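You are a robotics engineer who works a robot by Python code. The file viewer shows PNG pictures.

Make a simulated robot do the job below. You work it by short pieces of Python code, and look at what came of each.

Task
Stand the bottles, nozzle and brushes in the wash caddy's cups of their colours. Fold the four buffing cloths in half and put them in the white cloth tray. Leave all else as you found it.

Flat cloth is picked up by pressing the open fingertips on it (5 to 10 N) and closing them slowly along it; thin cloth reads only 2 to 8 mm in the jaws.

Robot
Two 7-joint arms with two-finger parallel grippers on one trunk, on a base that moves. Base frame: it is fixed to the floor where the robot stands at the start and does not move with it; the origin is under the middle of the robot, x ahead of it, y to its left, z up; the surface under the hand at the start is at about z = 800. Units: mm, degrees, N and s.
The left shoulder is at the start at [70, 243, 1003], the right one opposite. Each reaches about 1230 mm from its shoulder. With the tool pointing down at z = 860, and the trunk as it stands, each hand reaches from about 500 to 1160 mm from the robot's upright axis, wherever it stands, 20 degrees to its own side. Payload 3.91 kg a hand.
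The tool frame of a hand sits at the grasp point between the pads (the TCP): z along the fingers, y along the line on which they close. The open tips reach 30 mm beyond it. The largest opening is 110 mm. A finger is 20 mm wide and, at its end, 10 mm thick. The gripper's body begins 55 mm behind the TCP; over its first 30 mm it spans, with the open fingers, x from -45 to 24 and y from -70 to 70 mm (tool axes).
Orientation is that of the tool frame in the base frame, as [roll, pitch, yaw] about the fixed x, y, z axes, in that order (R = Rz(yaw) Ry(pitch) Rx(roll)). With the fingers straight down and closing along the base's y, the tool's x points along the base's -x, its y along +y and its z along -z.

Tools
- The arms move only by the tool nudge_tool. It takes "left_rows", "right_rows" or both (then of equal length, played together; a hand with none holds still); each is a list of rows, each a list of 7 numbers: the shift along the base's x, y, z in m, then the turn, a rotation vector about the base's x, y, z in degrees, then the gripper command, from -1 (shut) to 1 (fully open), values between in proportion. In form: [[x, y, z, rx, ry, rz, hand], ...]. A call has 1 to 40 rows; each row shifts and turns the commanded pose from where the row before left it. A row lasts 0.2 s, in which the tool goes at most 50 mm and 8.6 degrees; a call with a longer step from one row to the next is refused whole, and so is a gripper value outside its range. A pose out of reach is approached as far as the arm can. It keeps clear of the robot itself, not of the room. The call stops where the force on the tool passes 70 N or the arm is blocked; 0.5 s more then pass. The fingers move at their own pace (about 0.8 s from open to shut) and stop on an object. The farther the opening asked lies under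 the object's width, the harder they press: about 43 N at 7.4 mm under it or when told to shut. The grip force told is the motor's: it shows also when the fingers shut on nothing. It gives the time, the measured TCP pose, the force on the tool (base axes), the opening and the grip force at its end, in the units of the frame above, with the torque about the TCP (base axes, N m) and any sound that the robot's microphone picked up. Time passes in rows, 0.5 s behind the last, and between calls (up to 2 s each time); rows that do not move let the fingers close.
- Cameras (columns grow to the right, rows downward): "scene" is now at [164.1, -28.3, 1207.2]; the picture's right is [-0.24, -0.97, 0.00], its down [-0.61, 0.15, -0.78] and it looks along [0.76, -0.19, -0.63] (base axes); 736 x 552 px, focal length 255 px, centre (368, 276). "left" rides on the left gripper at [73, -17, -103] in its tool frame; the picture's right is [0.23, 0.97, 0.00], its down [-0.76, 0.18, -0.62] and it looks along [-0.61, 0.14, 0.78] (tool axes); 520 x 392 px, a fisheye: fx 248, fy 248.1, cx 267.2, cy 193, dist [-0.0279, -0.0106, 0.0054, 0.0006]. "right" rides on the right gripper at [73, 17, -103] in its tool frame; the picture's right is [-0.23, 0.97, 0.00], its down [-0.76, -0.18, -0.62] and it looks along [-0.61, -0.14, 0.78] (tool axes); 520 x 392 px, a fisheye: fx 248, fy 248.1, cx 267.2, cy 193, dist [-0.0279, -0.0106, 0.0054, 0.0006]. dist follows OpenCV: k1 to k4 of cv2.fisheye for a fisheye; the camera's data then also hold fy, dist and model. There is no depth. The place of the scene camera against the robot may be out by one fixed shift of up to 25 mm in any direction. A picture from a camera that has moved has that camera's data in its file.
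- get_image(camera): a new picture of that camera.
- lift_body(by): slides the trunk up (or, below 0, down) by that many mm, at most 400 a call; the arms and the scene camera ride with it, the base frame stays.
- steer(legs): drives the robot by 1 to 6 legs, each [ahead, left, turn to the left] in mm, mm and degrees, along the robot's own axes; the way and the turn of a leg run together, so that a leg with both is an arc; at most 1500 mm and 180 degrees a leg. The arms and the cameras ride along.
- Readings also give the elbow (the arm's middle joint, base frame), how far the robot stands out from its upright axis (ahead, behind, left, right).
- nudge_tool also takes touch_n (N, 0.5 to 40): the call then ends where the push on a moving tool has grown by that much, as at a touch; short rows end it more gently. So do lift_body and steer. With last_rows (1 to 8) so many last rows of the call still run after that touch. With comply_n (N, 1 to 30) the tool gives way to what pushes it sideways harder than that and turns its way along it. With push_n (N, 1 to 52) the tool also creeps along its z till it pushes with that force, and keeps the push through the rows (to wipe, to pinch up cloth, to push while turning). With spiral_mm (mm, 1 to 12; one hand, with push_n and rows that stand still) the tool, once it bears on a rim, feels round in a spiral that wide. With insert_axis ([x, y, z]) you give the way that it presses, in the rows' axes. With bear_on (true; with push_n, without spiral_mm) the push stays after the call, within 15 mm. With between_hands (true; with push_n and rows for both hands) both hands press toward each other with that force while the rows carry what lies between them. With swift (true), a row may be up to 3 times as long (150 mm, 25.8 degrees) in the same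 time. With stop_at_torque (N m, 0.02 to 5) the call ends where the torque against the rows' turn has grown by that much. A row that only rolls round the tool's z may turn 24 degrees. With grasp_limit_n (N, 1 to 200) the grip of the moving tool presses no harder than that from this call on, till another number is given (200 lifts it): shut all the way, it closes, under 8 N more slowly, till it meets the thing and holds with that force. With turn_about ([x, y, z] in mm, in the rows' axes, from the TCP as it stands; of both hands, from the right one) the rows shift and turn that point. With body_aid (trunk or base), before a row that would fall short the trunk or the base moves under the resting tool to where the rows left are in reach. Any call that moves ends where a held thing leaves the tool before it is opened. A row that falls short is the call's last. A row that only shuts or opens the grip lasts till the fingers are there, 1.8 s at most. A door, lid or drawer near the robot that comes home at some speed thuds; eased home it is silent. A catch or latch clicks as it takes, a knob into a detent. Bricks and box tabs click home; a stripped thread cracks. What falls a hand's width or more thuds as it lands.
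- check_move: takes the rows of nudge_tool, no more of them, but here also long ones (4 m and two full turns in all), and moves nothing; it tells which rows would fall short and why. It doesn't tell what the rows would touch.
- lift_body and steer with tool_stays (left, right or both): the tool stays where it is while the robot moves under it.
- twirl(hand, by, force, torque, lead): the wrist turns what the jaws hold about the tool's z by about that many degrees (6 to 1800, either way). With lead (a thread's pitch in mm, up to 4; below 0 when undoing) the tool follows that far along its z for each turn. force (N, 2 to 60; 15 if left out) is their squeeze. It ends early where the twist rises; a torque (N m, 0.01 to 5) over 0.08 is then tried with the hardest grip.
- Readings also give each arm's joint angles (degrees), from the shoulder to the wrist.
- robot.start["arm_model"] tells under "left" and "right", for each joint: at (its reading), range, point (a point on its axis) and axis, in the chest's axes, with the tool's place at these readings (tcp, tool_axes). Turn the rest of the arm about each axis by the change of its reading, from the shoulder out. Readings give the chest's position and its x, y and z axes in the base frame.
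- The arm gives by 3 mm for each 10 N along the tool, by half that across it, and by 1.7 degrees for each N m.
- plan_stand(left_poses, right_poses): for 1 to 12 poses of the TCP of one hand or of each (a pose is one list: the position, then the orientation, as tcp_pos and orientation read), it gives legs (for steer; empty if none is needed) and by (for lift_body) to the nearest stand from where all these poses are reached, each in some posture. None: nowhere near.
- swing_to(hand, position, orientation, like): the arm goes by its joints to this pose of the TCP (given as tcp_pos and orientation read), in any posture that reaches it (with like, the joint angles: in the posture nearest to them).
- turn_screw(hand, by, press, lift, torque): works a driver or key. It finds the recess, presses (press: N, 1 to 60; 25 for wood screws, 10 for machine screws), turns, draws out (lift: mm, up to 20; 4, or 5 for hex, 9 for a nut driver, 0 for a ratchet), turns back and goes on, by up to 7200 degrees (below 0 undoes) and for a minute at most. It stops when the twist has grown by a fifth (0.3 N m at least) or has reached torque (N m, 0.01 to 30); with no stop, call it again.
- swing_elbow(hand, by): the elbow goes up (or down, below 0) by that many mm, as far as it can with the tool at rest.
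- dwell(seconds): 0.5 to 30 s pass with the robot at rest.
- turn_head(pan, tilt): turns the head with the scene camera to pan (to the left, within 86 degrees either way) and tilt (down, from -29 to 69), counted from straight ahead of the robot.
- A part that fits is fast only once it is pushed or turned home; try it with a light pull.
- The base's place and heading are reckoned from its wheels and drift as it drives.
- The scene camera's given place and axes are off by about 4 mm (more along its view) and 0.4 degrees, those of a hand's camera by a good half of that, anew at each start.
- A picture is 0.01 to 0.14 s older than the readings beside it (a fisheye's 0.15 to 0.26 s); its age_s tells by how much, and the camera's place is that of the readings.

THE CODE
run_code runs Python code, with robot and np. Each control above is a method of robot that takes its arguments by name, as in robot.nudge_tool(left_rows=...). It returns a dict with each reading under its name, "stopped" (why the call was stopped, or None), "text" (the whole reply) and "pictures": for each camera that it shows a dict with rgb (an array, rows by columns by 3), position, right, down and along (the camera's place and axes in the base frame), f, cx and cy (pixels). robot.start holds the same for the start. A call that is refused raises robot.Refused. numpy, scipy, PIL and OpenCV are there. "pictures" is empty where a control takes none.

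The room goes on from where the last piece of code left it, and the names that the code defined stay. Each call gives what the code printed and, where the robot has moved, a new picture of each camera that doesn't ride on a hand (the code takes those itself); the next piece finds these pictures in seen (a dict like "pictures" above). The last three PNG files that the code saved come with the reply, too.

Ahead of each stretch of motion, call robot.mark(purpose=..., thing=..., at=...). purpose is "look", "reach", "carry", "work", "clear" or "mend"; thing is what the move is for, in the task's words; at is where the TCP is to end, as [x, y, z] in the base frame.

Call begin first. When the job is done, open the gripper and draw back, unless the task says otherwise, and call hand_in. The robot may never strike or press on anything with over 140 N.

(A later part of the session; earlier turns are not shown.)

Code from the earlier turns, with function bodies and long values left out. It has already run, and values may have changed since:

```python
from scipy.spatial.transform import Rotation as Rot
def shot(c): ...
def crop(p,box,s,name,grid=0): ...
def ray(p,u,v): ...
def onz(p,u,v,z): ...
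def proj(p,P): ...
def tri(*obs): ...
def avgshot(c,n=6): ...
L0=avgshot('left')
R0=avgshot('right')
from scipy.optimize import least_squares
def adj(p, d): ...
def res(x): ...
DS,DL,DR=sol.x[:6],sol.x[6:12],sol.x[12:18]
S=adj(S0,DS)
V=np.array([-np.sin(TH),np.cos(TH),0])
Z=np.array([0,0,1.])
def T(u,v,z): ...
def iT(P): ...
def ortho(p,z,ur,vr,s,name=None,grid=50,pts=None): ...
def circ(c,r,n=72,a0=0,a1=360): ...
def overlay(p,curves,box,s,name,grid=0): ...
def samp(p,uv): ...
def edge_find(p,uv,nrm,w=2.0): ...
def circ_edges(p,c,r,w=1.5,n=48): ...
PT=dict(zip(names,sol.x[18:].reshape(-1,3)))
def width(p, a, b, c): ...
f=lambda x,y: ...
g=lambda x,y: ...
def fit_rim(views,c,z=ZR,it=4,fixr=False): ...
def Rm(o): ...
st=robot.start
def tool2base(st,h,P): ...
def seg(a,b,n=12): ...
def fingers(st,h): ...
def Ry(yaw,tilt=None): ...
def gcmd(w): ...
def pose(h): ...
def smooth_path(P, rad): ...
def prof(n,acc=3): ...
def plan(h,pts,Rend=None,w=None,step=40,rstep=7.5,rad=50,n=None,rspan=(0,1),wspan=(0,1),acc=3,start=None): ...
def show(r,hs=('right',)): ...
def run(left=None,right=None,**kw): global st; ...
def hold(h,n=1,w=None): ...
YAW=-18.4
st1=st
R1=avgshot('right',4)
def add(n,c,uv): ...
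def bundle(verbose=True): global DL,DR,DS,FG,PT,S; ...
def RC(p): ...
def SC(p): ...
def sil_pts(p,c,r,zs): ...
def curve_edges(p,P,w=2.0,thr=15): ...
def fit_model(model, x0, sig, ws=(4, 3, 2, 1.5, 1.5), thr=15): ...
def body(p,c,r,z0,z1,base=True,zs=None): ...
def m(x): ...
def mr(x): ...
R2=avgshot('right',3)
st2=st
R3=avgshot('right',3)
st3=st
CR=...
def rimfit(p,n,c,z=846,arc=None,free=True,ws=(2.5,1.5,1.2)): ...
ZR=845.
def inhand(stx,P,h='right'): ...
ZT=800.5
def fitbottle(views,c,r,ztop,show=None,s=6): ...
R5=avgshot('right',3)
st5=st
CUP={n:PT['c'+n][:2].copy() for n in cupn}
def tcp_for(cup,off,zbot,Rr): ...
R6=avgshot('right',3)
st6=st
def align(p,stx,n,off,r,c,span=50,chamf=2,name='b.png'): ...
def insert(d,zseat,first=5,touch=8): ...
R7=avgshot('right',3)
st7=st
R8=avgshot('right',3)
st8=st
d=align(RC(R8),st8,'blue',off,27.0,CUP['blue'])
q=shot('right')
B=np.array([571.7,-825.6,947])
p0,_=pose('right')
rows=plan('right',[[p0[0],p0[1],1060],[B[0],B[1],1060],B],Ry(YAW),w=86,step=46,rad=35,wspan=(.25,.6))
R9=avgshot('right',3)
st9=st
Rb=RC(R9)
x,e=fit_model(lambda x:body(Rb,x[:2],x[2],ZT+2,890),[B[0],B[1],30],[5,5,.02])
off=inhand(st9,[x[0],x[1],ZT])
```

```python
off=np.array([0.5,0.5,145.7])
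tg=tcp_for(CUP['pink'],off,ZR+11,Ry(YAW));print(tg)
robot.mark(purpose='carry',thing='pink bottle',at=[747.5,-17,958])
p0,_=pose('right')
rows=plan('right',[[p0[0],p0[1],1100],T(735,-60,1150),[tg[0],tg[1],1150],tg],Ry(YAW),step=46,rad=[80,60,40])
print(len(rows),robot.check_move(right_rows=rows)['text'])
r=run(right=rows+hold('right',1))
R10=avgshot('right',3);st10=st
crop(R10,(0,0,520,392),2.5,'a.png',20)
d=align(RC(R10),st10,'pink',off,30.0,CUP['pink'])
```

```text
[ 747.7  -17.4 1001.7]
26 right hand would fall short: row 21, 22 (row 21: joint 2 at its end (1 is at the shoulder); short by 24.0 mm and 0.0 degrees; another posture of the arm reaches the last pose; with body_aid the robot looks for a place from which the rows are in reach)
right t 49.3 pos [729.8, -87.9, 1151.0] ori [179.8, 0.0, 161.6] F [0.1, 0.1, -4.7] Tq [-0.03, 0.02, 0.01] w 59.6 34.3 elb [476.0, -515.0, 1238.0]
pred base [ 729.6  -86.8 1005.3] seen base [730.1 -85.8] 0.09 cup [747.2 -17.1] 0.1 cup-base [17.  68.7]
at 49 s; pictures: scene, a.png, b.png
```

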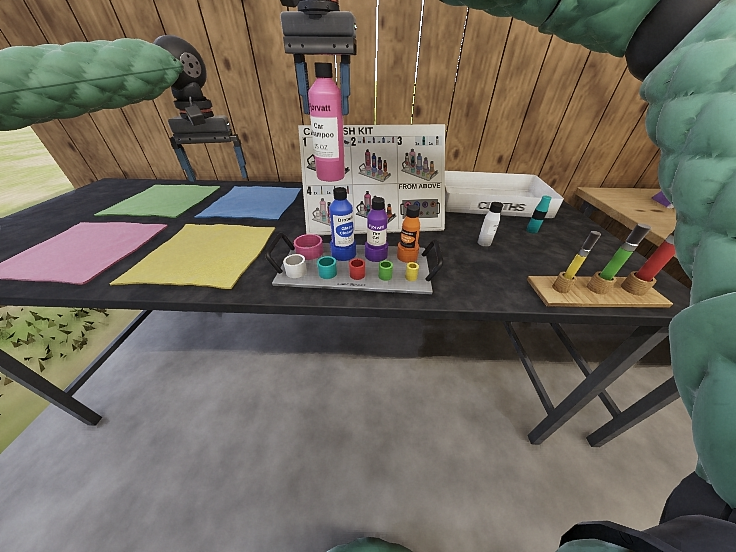

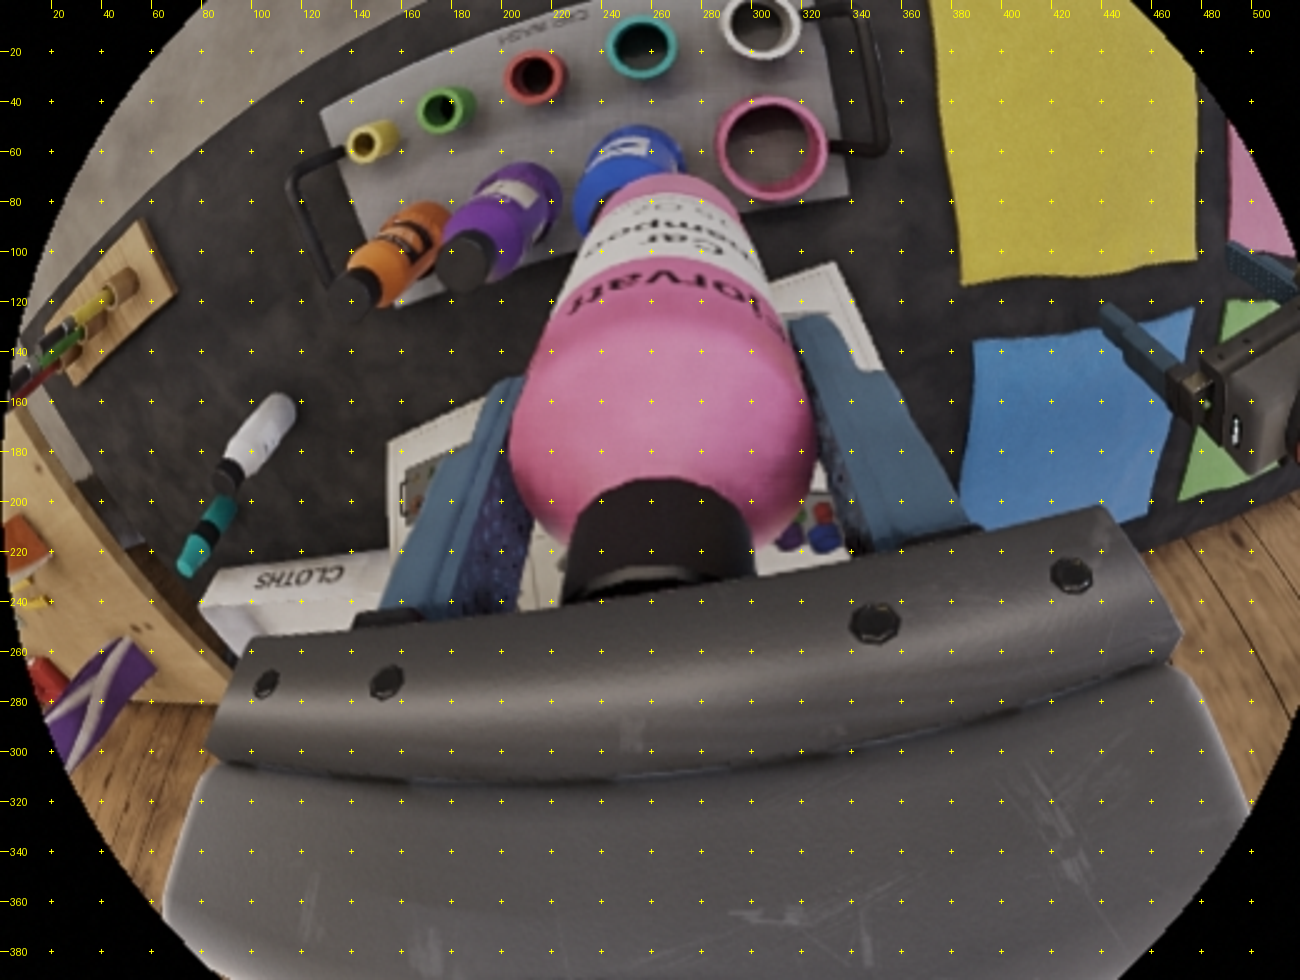

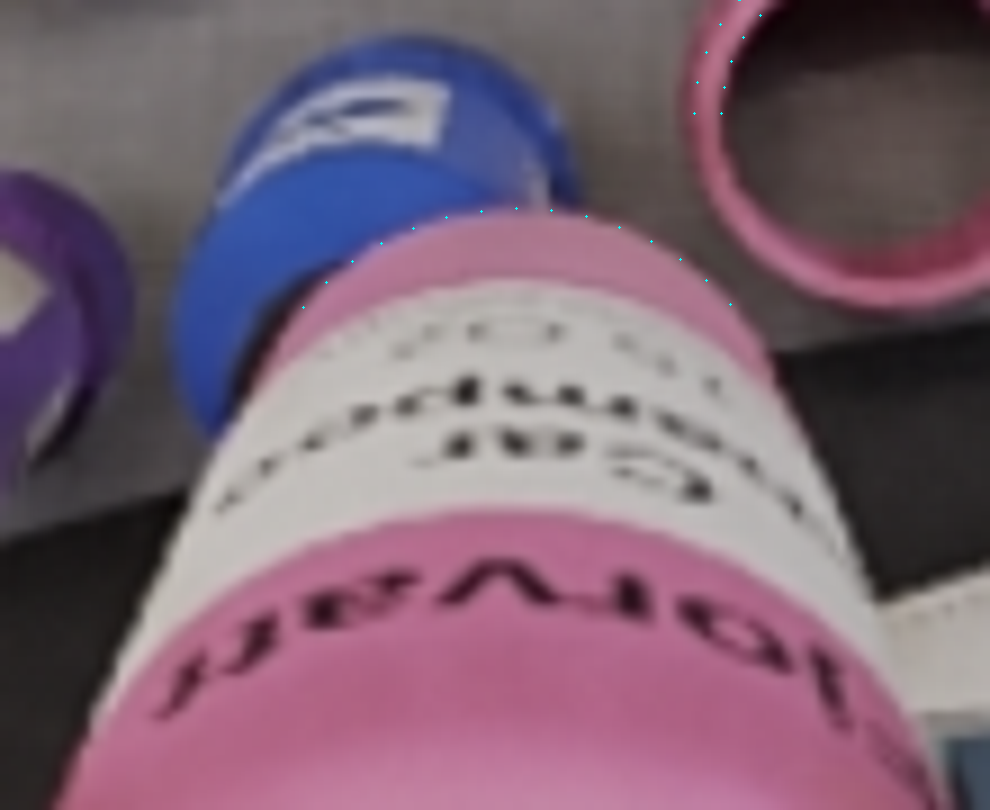

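```python
print(st['text'])
def ori(M): return Rot.from_matrix(M).as_euler('xyz',degrees=True).round(2).tolist()
o=ori(Ry(YAW))
poses=[[747.7,-17.4,1150]+o,[747.7,-17.4,958]+o,[670,19.6,1020]+o,[670,19.6,885]+o,[647,-51,880]+o,T(905,-430,865).tolist()+o,[696.6,-505.2,875]+o,T(630,-525,935).tolist()+o,[586,-236.5,915]+o]
print(robot.plan_stand(right_poses=poses))
```

```text
t: 49.3
left_tcp_pos: [888.1, 176.8, 1001.5]
left_orientation: [179.9, -0.1, -180.0]
left_force: [0.2, 0.2, 0.3]
left_wrist_torque: [-0.03, 0.03, 0.0]
left_width: 109.9
left_grasp_force: 0.0
left_joint angles: [106.0, 34.7, -93.4, 82.4, 101.9, -97.1, 48.1]
left_elbow: [518.0, 520.0, 1130.0]
right_tcp_pos: [729.8, -87.9, 1151.0]
right_orientation: [179.8, 0.0, 161.6]
right_force: [0.1, 0.1, -4.7]
right_wrist_torque: [-0.03, 0.02, 0.01]
right_width: 59.6
right_grasp_force: 34.3
right_joint angles: [-59.8, 145.9, 87.3, 96.7, 116.2, -100.5, 82.9]
right_elbow: [476.0, -515.0, 1238.0]
right hand out of reach, approached as far as the arm can: row 21 (row 21: joint 2 at its end (1 is at the shoulder); short by 24.0 mm and 0.0 degrees)
right joints allow a turn about the tool's z of: [90.0, -250.0]
trunk travel left (down, up): [-449.0, 491.0]
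robot x, y, heading: [-1.0, 1.6, 0.1]
stands out: [950.0, 270.0, 610.0, 600.0]
chest position: [11.2, 0.2, 1002.8]
chest axes: [[0.9999, 0.0002, -0.0112], [-0.0002, 1.0, -0.0002], [0.0112, 0.0002, 0.9999]]
head pan, tilt: [-14.1, 38.2]
{'stopped': None, 'text': 'legs: []\nby: 0.0', 'legs': [], 'by': 0.0, 'pictures': {}}
at 49 s; pictures: scene
```

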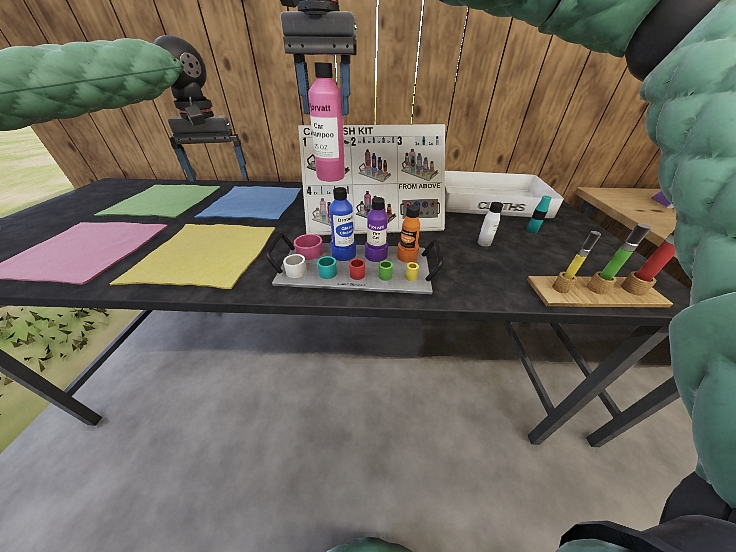

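```python
cl,cr=iT(PT['cardL']),iT(PT['cardR']);e=(cr-cl);e[2]=0;e/=np.linalg.norm(e);bk=np.array([-e[1],e[0],0])
for b,uv in ((cl,(296.8,125.8)),(cr,(443.4,123.6))):
    s=least_squares(lambda x:proj(S,T(*(b+bk*x[0]+Z*x[1])))[0]-uv,[80,280]);print('card top',b+bk*s.x[0]+Z*s.x[1],s.x,s.fun)
print('card foot back',iT(onz(adj(L0,DL),116.5,162.5,ZT)))
S1=SC(avgshot('scene',4))
crop(S1,(430,160,580,250),9,'a.png',10)
crop(R9,(390,120,520,290),7,'b.png',10)
crop(R10,(50,140,180,280),8,'c.png',10)
AM=robot.start['arm_model']
def chest(s_): return np.array(s_['chest position']),np.array(s_['chest axes']).T
def fk(h,q,cp=None,cR=None):
    m=AM[h];Rr=np.eye(3);t=np.zeros(3);pts=[];axs=[]
    for a,p,q0,qq in zip(m['axis'],m['point'],m['at'],q):
        a=np.array(a);a=a/np.linalg.norm(a);p=np.array(p);pts.append(Rr@p+t);axs.append(Rr@a)
        Rj=Rot.from_rotvec(a*np.radians(qq-q0)).as_matrix();t=Rr@(p-Rj@p)+t;Rr=Rr@Rj
    P=Rr@m['tcp']+t;A=Rr@np.array(m['tool_axes']).T
    if cp is not None: return cp+cR@P,cR@A,np.array(pts)@cR.T+cp,np.array(axs)@cR.T
    return P,A,np.array(pts),np.array(axs)
for h in ('left','right'):
    P,A,pts,_=fk(h,st[h+'_joint angles'],*chest(st));print(P,st[h+'_tcp_pos'],pts[3],st[h+'_elbow'],pts[5])
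```

```text
card top [ 959.4  282.1 1064.3] [146.4 259.3] [-0. -0.]
card top [1037.4 -131.6 1065.9] [153. 263.] [0. 0.]
card foot back [1005.6  287.1  800.5]
[ 879.3  178.9 1009.3] [888.1, 176.8, 1001.5] [ 521.   522.4 1127.5] [518.0, 520.0, 1130.0] [ 878.1  179.1 1199.3]
[ 719.7  -86.1 1157.8] [729.8, -87.9, 1151.0] [ 479.1 -512.3 1237.6] [476.0, -515.0, 1238.0] [ 717.9  -86.4 1347.8]
at 49 s; pictures: a.png, b.png, c.png
```

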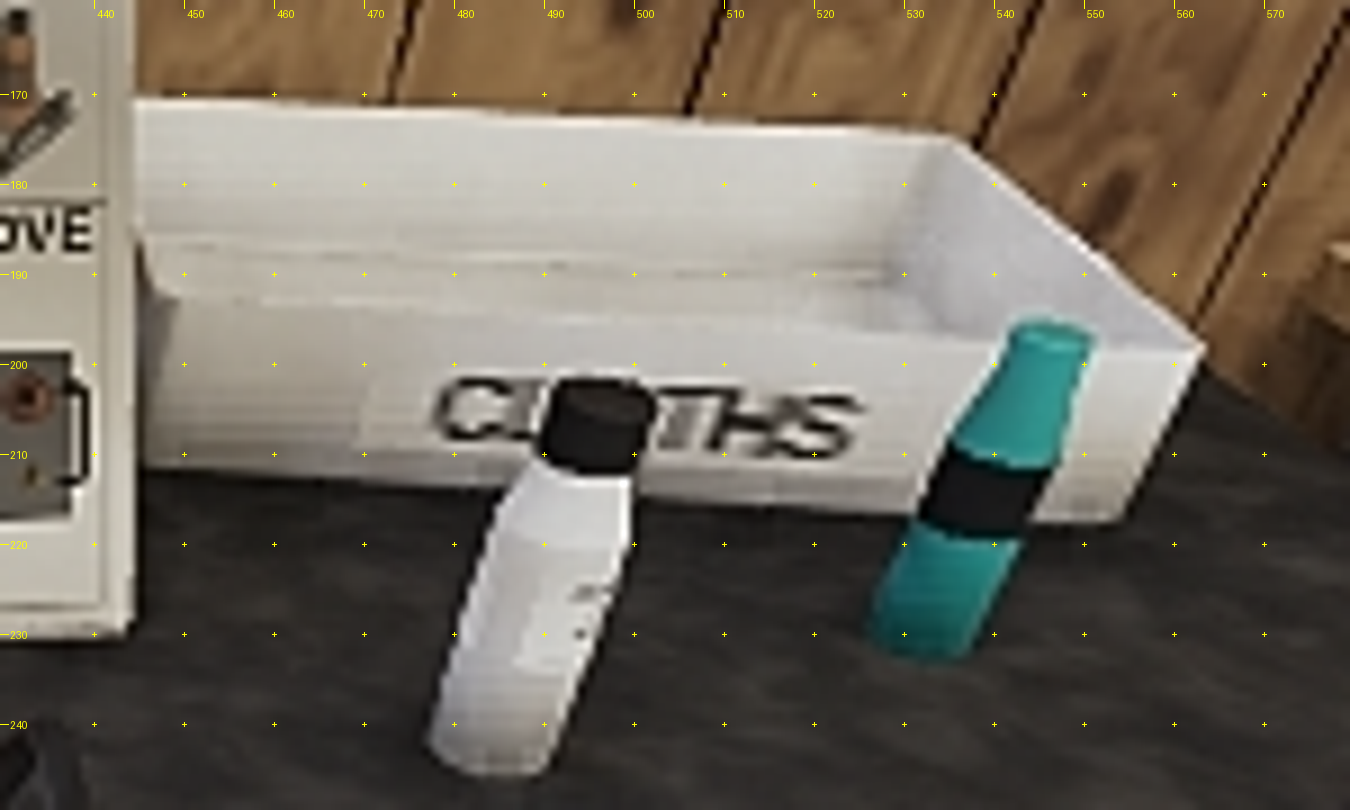

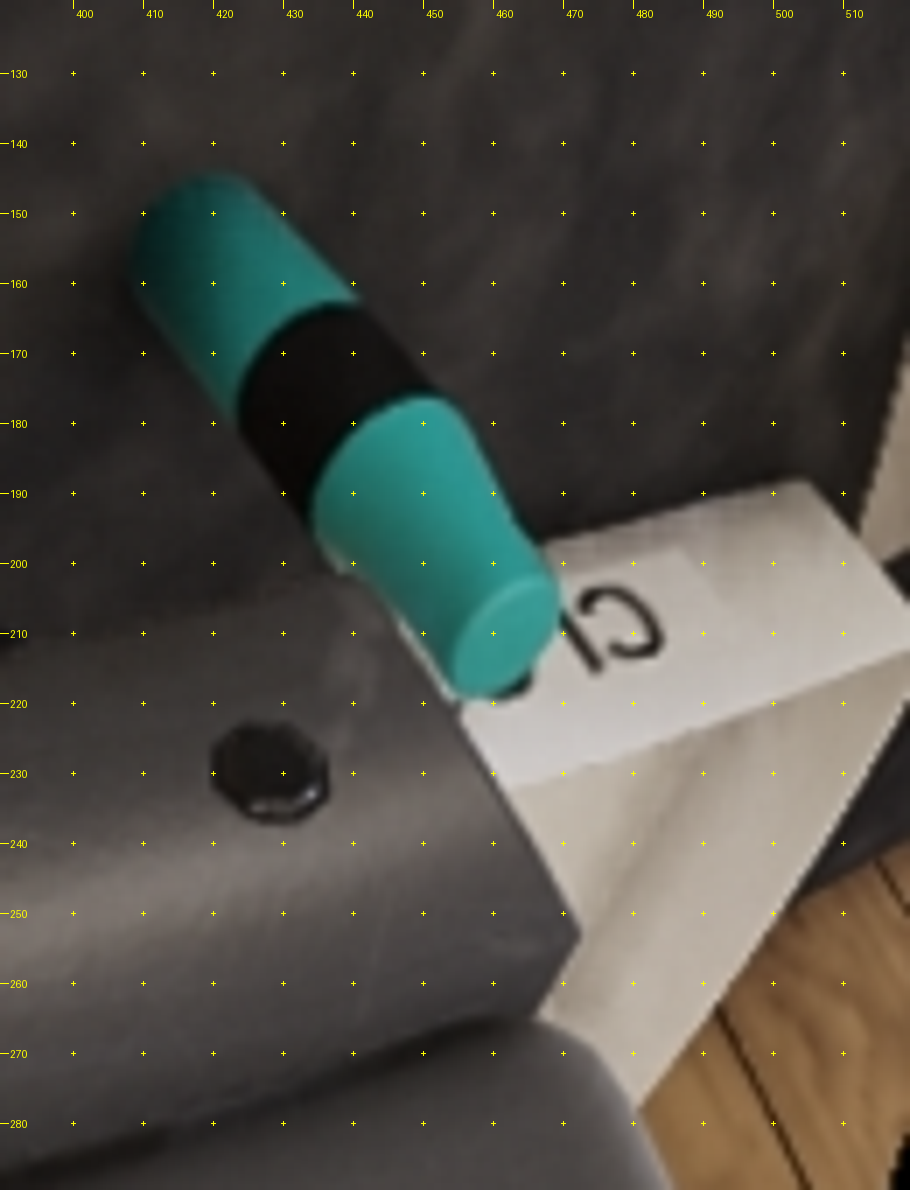

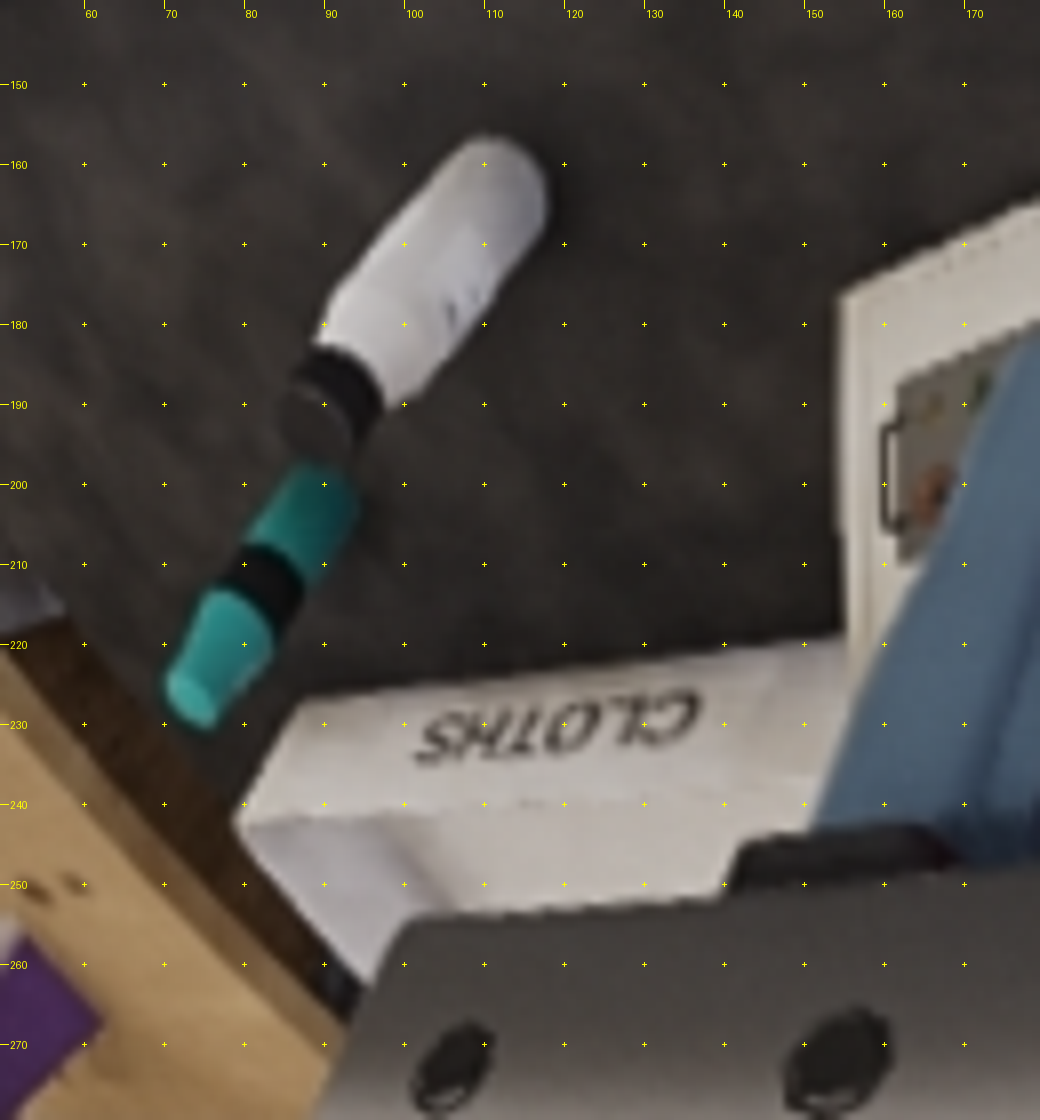

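```python
a=tri((S1,563.3,198.3),(RC(R10),78.6,242.3));print('tray NR top',iT(a[0]),a[1]);zt=a[0][2]
a=tri((S1,554.3,217.4),(RC(R10),87,227));print('tray NR bot',iT(a[0]),a[1], iT(onz(S1,554.3,217.4,ZT)))
print('FR top',iT(onz(S1,535,174.6,zt)),'NL top',iT(onz(S1,446,192.5,zt)),'NL bot',iT(onz(RC(R9),505,188.3,ZT)),'far edge',iT(onz(S1,446,170.3,zt)))
a=tri((S1,546.4,196.9),(RC(R10),73.3,227.2),(RC(R9),461.8,210.6));print('nozzle top',a,iT(a[0]));PT['nozzle']=a[0]
print('nozzle',fitbottle([RC(R9),RC(R10),S1],PT['nozzle'],16,835,'a.png',5))
print('white',fitbottle([RC(R3),RC(R7),RC(R10),S1],PT['white'],19,878,'b.png',3))
LIM={h:np.array(AM[h]['range']) for h in AM}
def ik(h,P,A,q0,cp,cR,marg=3,wq=0.02,extra=None):
    def res(q):
        p,a,pts,_=fk(h,q,cp,cR)
        r=np.r_[p-P,Rot.from_matrix(a@A.T).as_rotvec(degrees=True)*3,(q-q0)*wq]
        return r if extra is None else np.r_[r,extra(q,pts)]
    lo,hi=LIM[h][:,0]+marg,LIM[h][:,1]-marg
    s=least_squares(res,np.clip(q0,lo+.1,hi-.1),bounds=(lo,hi));return s.x,float(np.linalg.norm(s.fun[:6]))
def stand(x,y,hd,z=1002.):
    Rz=Rot.from_euler('z',hd,degrees=True).as_matrix();return np.array([x,y,z])+Rz@[10,-2,0],Rz
q0=np.array(st['right_joint angles'])
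for sx,sy,sh in ((0,0,0),(0,100,0),(0,150,0),(0,0,10),(0,150,-8),(47,142,0)):
    out=[]
    for P in ([747.7,-17.4,1150],[747.7,-17.4,958],[670,19.6,1020],[670,19.6,885],[647,-51,1000]):
        q,e=ik('right',np.array(P),Ry(YAW),q0,*stand(sx,sy,sh),marg=8);out.append((round(e),int(q[0]),int(q[1])))
    print(sx,sy,sh,out)
```

```text
tray NR top [ 997.1 -535.6  871.9] [1.0, 1.0]
tray NR bot [ 995.4 -535.4  805.3] [2.9, 2.9] [1011.5 -547.7  800.5]
FR top [1241.3 -551.8  871.9] NL top [1013.1 -170.2  871.9] NL bot [1025.2 -172.   800.5] far edge [1260.9 -210.   871.9]
nozzle top (array([ 724.8, -692.4,  909.2]), [1.0, 1.1, 1.0]) [ 906.3 -428.2  909.2]
nozzle (array([ 725.3, -693.2,   16. ]), 0.21)
white (array([ 695.4, -505.2,   18.8]), 0.23)
0 0 0 [(95, -57, 138), (95, -57, 138), (90, -57, 138), (107, -57, 138), (40, -57, 138)]
0 100 0 [(39, -57, 138), (35, -57, 138), (27, -57, 138), (42, -57, 138), (0, -57, 135)]
0 150 0 [(12, -57, 138), (8, -57, 138), (0, -57, 138), (12, -57, 138), (0, -57, 130)]
0 0 10 [(17, -57, 138), (13, -57, 138), (15, -57, 138), (30, -57, 138), (0, -57, 133)]
0 150 -8 [(75, -57, 138), (73, -57, 138), (58, -57, 138), (73, -57, 138), (10, -57, 138)]
47 142 0 [(0, -57, 138), (0, -57, 137), (0, -57, 137), (4, -57, 138), (0, -57, 128)]
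at 49 s; pictures: a.png, b.png
```

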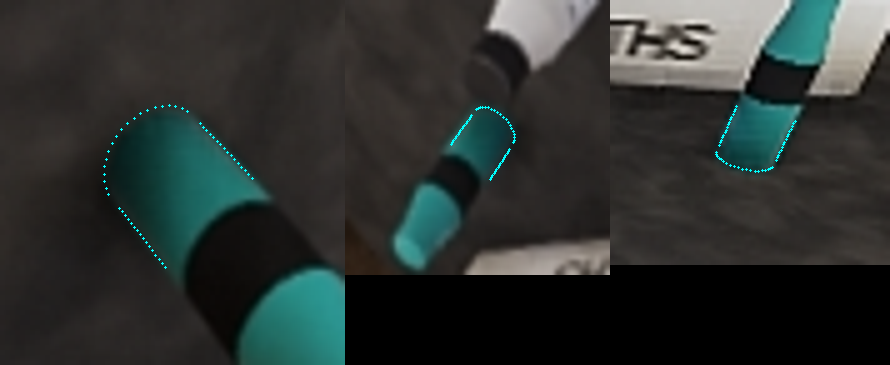

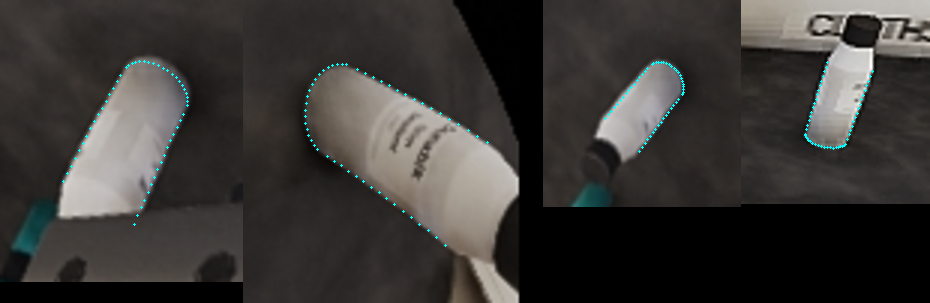

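```python
robot.mark(purpose='carry',thing='pink bottle',at=[747.5,-17,958])
r=robot.steer(legs=[[63,190,0]],tool_stays='right');st=r;show(r,('left','right'));print(r['robot x, y, heading'],r['right_joint angles'])
R11=avgshot('right',3);st11=st
Rc=RC(R11)
for n in ('yellow','green','red','teal','pink'):
    x,e=rimfit(Rc,n,CUP[n],z=ZR,free=False,ws=(5,3,2,1.5,1.2));print(n,x,e,x[:2]-CUP[n])
overlay(Rc,[circ([*CUP[n],ZR],q,24) for n in ('yellow','green','red','teal','pink','white') for q in CR[n]],(100,0,380,140),5,'a.png')
```

```text
left t 54.0 pos [950.5, 362.4, 1002.2] ori [179.8, -0.1, 179.9] F [0.4, 0.0, 0.0] Tq [-0.01, 0.06, 0.0] w 109.9 0.1 elb [582.0, 707.0, 1130.0]
right t 54.0 pos [728.6, -91.6, 1150.7] ori [179.7, 0.0, 161.5] F [0.2, 0.1, -4.8] Tq [-0.04, 0.04, 0.0] w 59.6 34.3 elb [426.0, -468.0, 1192.0]
[62.0, 188.3, -0.1] [-57.2, 126.2, 87.2, 107.2, 115.7, -105.9, 75.0]
yellow [ 582.9 -239.     8.8   13.5] 0.11 [-3.1 -2.5]
green [ 601.9 -182.    11.3   16. ] 0.09 [-2.5 -2.5]
red [ 622.4 -120.4   13.8   18.5] 0.1 [-2.6 -2.3]
teal [644.5 -53.8  16.8  21.5] 0.12 [-2.5 -2.4]
pink [745.7 -18.9  30.7  35.4] 0.09 [-1.7 -2.1]
at 54 s; pictures: scene, a.png
```

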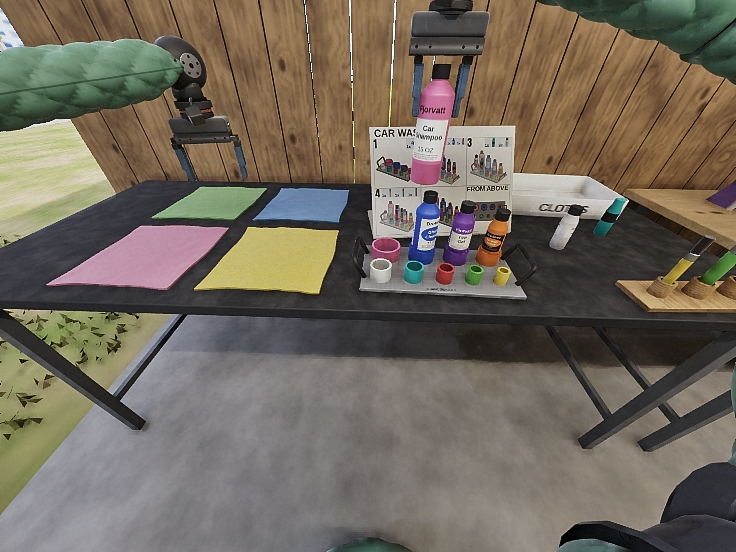

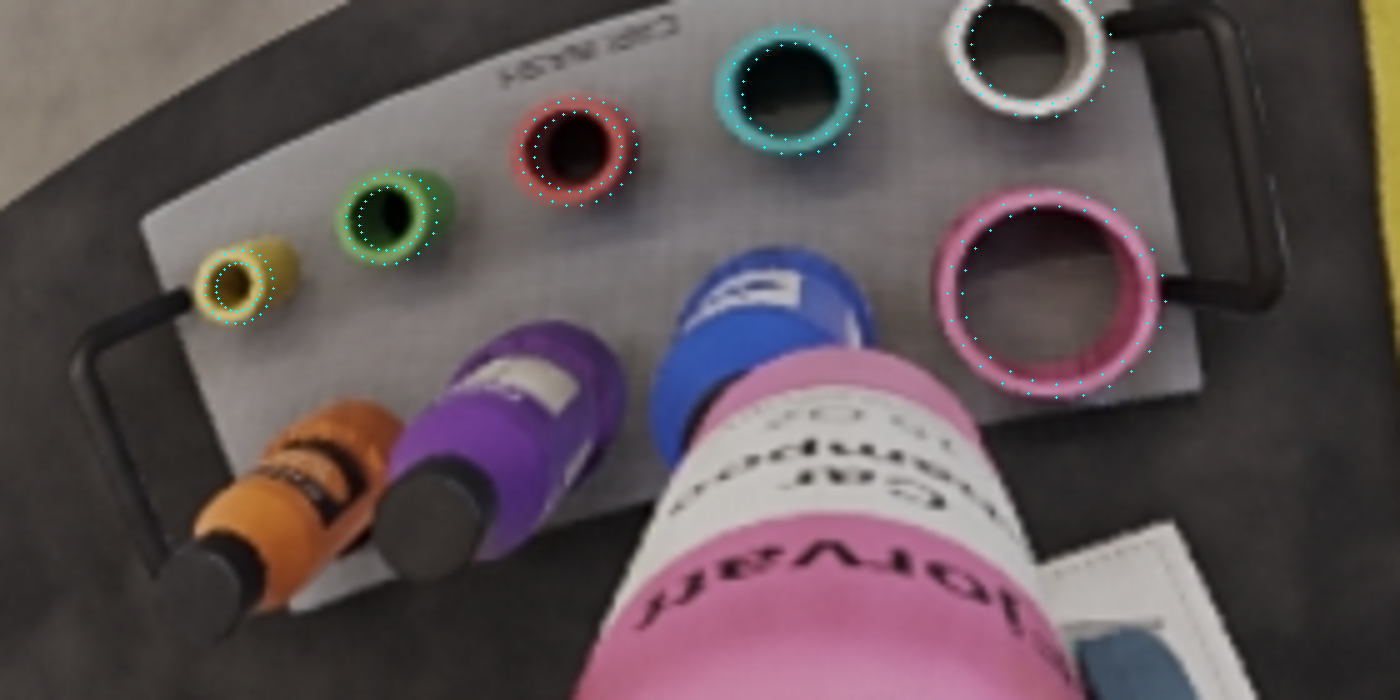

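```python
def go(h,rows,**kw):
    t=robot.check_move(**{h+'_rows':rows})['text']
    if 'every row is in reach' not in t: print('NOT RUN:',t);return None
    return run(**{h:rows},**kw)
Ra=RC(R10)
for n in ('yellow','green','red','teal','pink'): print(n,rimfit(Ra,n,CUP[n],z=ZR,free=False)[0][:2]-CUP[n])
SH=np.array([-1.9,-2.1])
off=inhand(st10,[730.1,-85.8,1005.3]);print(off)
tg=tcp_for(CUP['pink']+SH,off,ZR+11,Ry(YAW))
rows=plan('right',[[tg[0],tg[1],1150],tg],Ry(YAW),step=36,rad=25)
r=go('right',rows+hold('right',1))
R12=avgshot('right',3);st12=st
d=align(RC(R12),st12,'pink',off,30.0,CUP['pink']+SH)
```

```text
yellow [-1.1 -1. ]
green [-0.9 -1. ]
red [-0.8 -0.7]
teal [-1.  -0.9]
pink [-0.2 -0.3]
[  0.4   1.6 145.7]
right t 56.8 pos [746.1, -18.3, 1001.3] ori [-179.8, 0.0, 161.5] F [-0.1, 0.1, -4.6] Tq [-0.02, -0.01, 0.0] w 59.6 33.7 elb [447.0, -424.0, 1243.0]
pred base [746.1 -17.2 855.6] seen base [746.1 -17.3] 0.06 cup [746.1 -17.9] 0.27 cup-base [ 0.  -0.6]
at 57 s; pictures: scene, b.png
```

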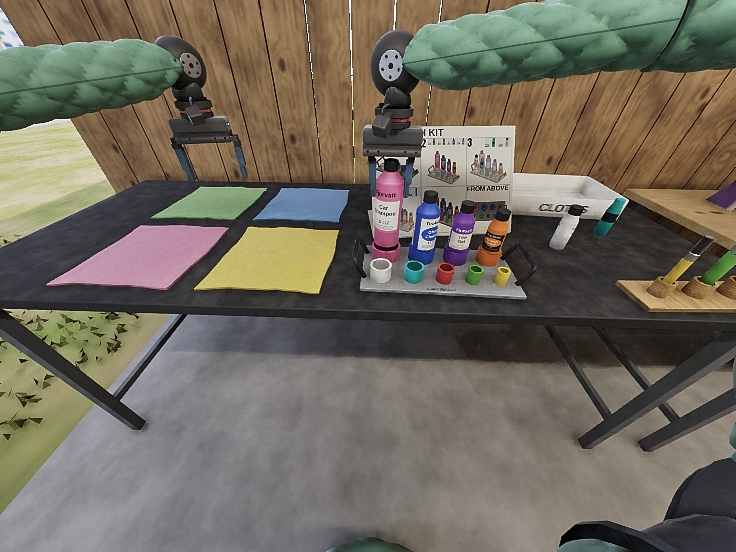

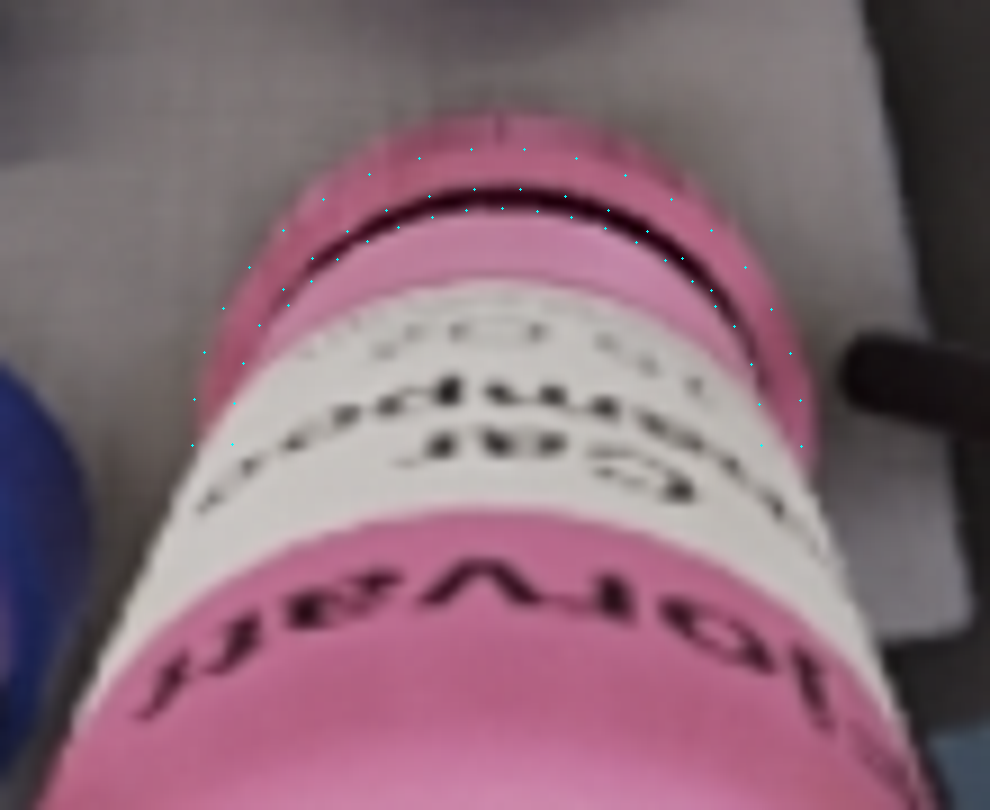

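```python
r=insert(np.array([0.1,0.0]),958.2)
Rc=RC(R12)
for n in ('yellow','green','red','teal','white'):
    x,e=rimfit(Rc,n,CUP[n]+SH,z=ZR,free=False,arc=None if n!='white' else (-110,70));print(n,x,e,x[:2]-CUP[n])
crop(R12,(0,0,520,392),2.5,'a.png',20)
```

```text
right t 59.5 pos [746.4, -18.7, 957.7] ori [-179.7, 0.0, 161.5] F [0.4, 0.2, -3.5] Tq [-0.08, 0.06, 0.0] w 59.6 34.1 elb [455.0, -426.0, 1229.0]
STOPPED stopped in row 7 (right hand): the force on the tool changed by as much as was asked; the commanded pose now lies on the row's line, as far along as the tool got
above seat -0.5
yellow [ 583.8 -237.2    8.8   13.5] 0.1 [-2.2 -0.7]
green [ 602.7 -180.1   11.3   16. ] 0.08 [-1.7 -0.5]
red [ 623.3 -118.3   13.8   18.5] 0.08 [-1.6 -0.3]
teal [645.4 -51.8  16.8  21.5] 0.08 [-1.6 -0.4]
white [668.4  19.7  19.8  24.5] 0.17 [-1.5  0.1]
at 60 s; pictures: scene, a.png
```

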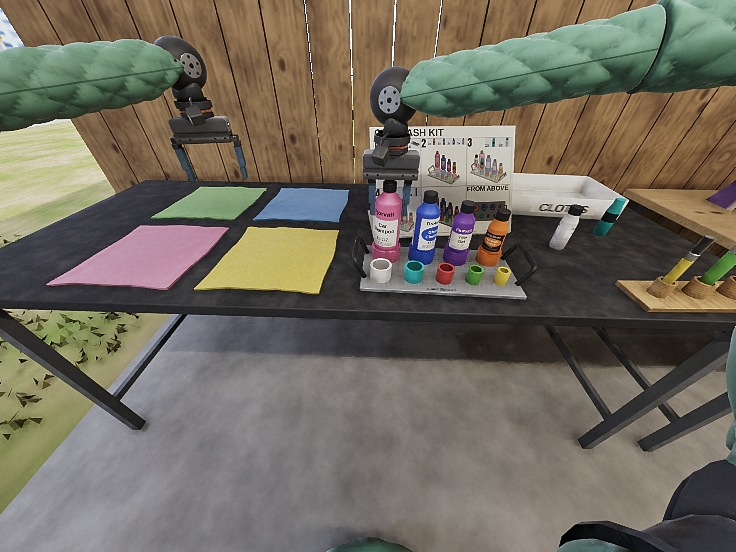

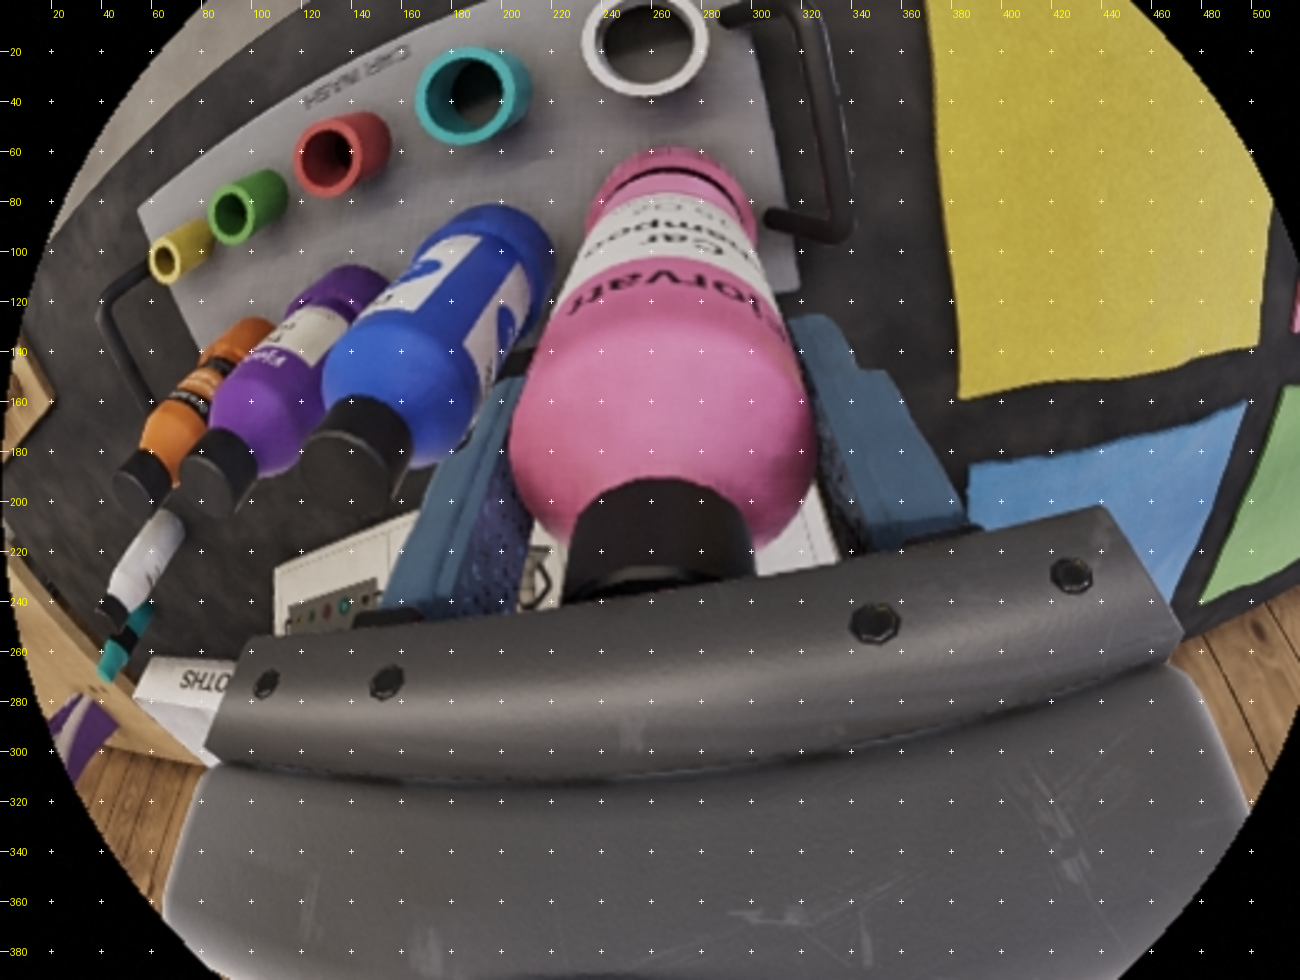

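```python
CUP2={'yellow':np.array([584.1,-237.2]),'green':np.array([602.7,-180.1]),'red':np.array([623.3,-118.3]),'teal':np.array([645.4,-51.8]),'white':np.array([668.4,19.5])}
RT=Ry(YAW,-12*V);print(RT[:,2],iT(RT[:,2]))
N=np.array([722.8,-693.3,872])
p0,_=pose('right')
rows=plan('right',[[p0[0],p0[1],1070],T(770,-200,1050),[N[0],N[1],1000],N],RT,w=58,step=46,rad=[35,80,50],wspan=(.25,.6),rspan=(.15,.8))
rows=[x[:6]+[gcmd(72+(58-72)*min(1,max(0,(i-6)/6)))] for i,x in enumerate(rows)]
t=robot.check_move(right_rows=rows)['text'];print(len(rows),t)
if 'every row' in t:
    robot.mark(purpose='clear',thing='pink bottle',at=[746,-19,1070])
    r=run(right=hold('right',2,72))
    robot.mark(purpose='reach',thing='nozzle',at=N.tolist())
    r=run(right=rows+hold('right',1,58))
    R13=avgshot('right',3);st13=st
    crop(R13,(0,0,520,392),2.5,'a.png',20)
    print(fitbottle([RC(R13)],N,16,838,'b.png',6))
```

```text
[ 0.2 -0.1 -1. ] [ 0.2  0.  -1. ]
22 every row is in reach
right t 60.5 pos [746.0, -18.0, 957.5] ori [-179.8, -0.1, 161.5] F [0.0, 0.2, 0.2] Tq [-0.04, 0.0, 0.0] w 72.5 0.0 elb [456.0, -426.0, 1229.0]
right t 65.7 pos [722.8, -693.7, 871.5] ori [179.5, 12.0, 161.6] F [0.4, -0.4, -0.1] Tq [0.04, 0.07, 0.01] w 57.4 0.0 elb [184.0, -593.0, 1024.0]
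(array([ 724.8, -694.6,   16.1]), 0.17)
at 66 s; pictures: scene, a.png, b.png
```

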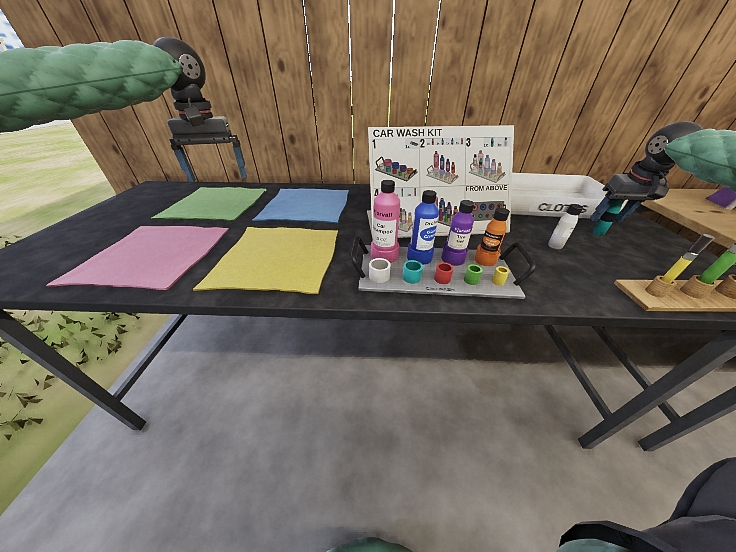

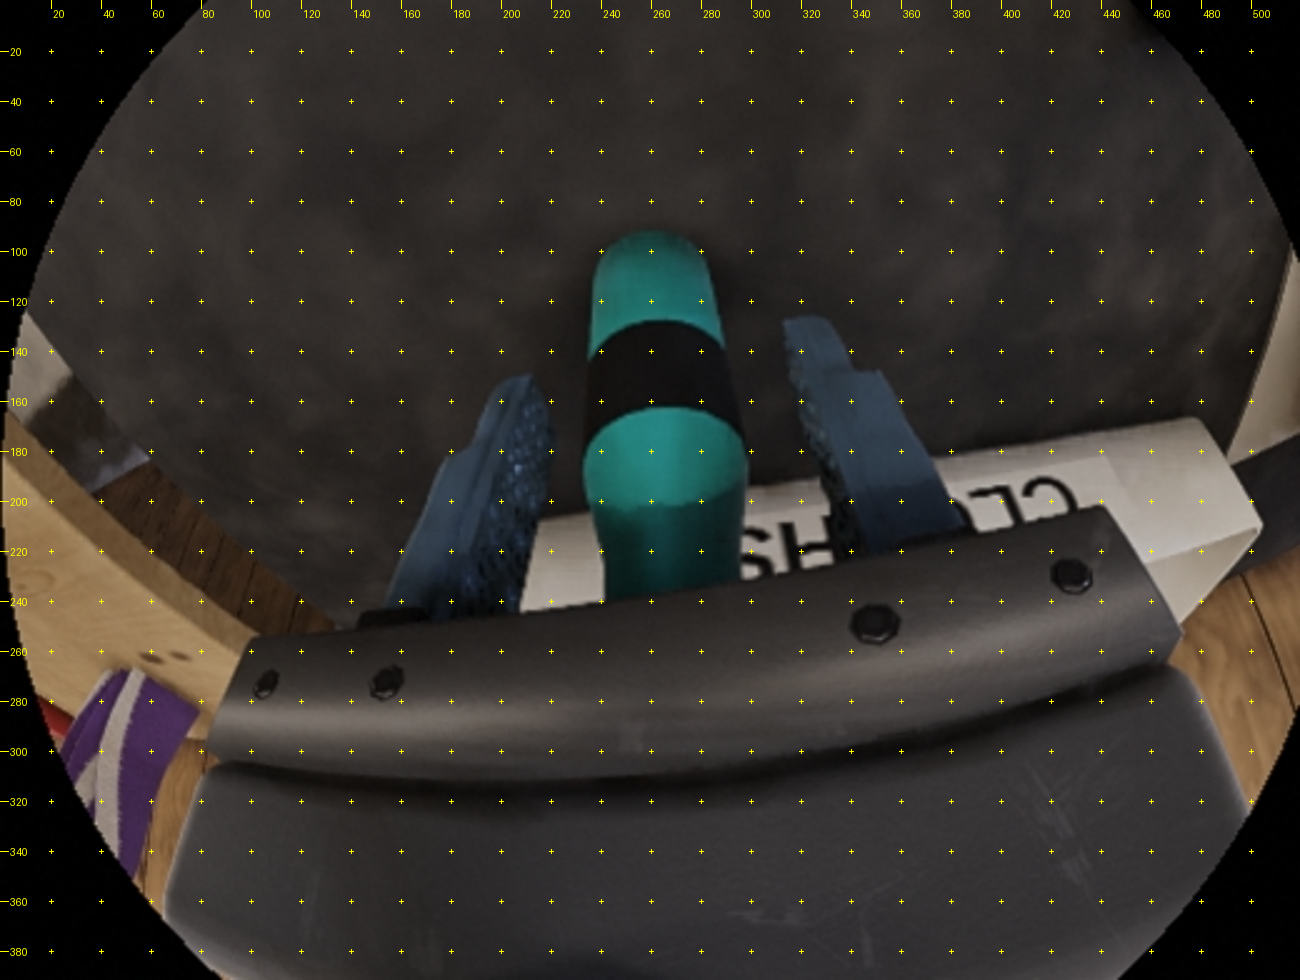

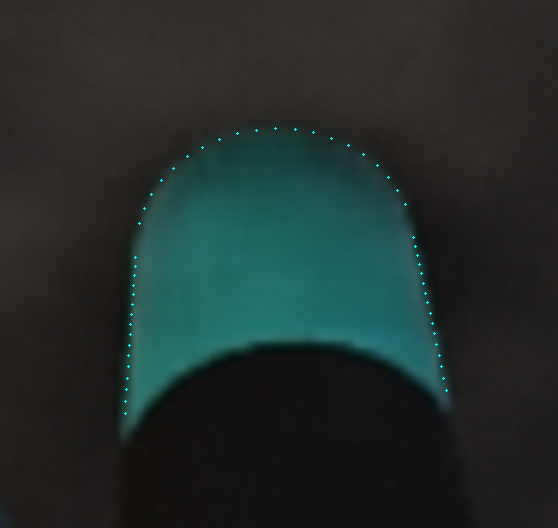

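```python
r=run(right=hold('right',1,0),grasp_limit_n=25)
R14=avgshot('right',3);st14=st
x,e=fitbottle([RC(R14)],[724.8,-694.6],16,838);off=inhand(st14,[x[0],x[1],ZT]);print(x,e,off)
tg=tcp_for(CUP2['teal'],off,ZR+11,RT);print(tg)
robot.mark(purpose='carry',thing='nozzle',at=[*tg[:2],884])
p0,_=pose('right');a=iT(tg)
rows=plan('right',[[p0[0],p0[1],1020],T(620,-130,1025),T(a[0]-4,a[1],1005),tg],RT,step=46,rad=[60,90,40])
r=go('right',rows+hold('right',1))
if r:
    R15=avgshot('right',3);st15=st
    crop(R15,(0,0,520,392),2.5,'a.png',20)
    d=align(RC(R15),st15,'teal',off,16.0,CUP2['teal'])
```

```text
right t 67.4 pos [722.6, -693.1, 871.9] ori [179.9, 12.4, 161.6] F [0.1, -0.5, 0.1] Tq [-0.07, 0.03, 0.0] w 31.1 25.0 elb [183.0, -593.0, 1023.0]
[ 724.9 -694.2   16.1] 0.13 [12.9 -0.4 70.3]
[643.6 -50.8 927.4]
right t 72.9 pos [643.6, -51.5, 926.9] ori [179.8, 11.8, 161.6] F [0.3, 0.0, -1.0] Tq [-0.01, 0.04, 0.0] w 31.1 24.5 elb [389.0, -486.0, 1206.0]
pred base [645.2 -52.2 855.5] seen base [645.2 -51.9] 0.09 cup [644.9 -54. ] 0.1 cup-base [-0.3 -2.1]
at 73 s; pictures: scene, a.png, b.png
```

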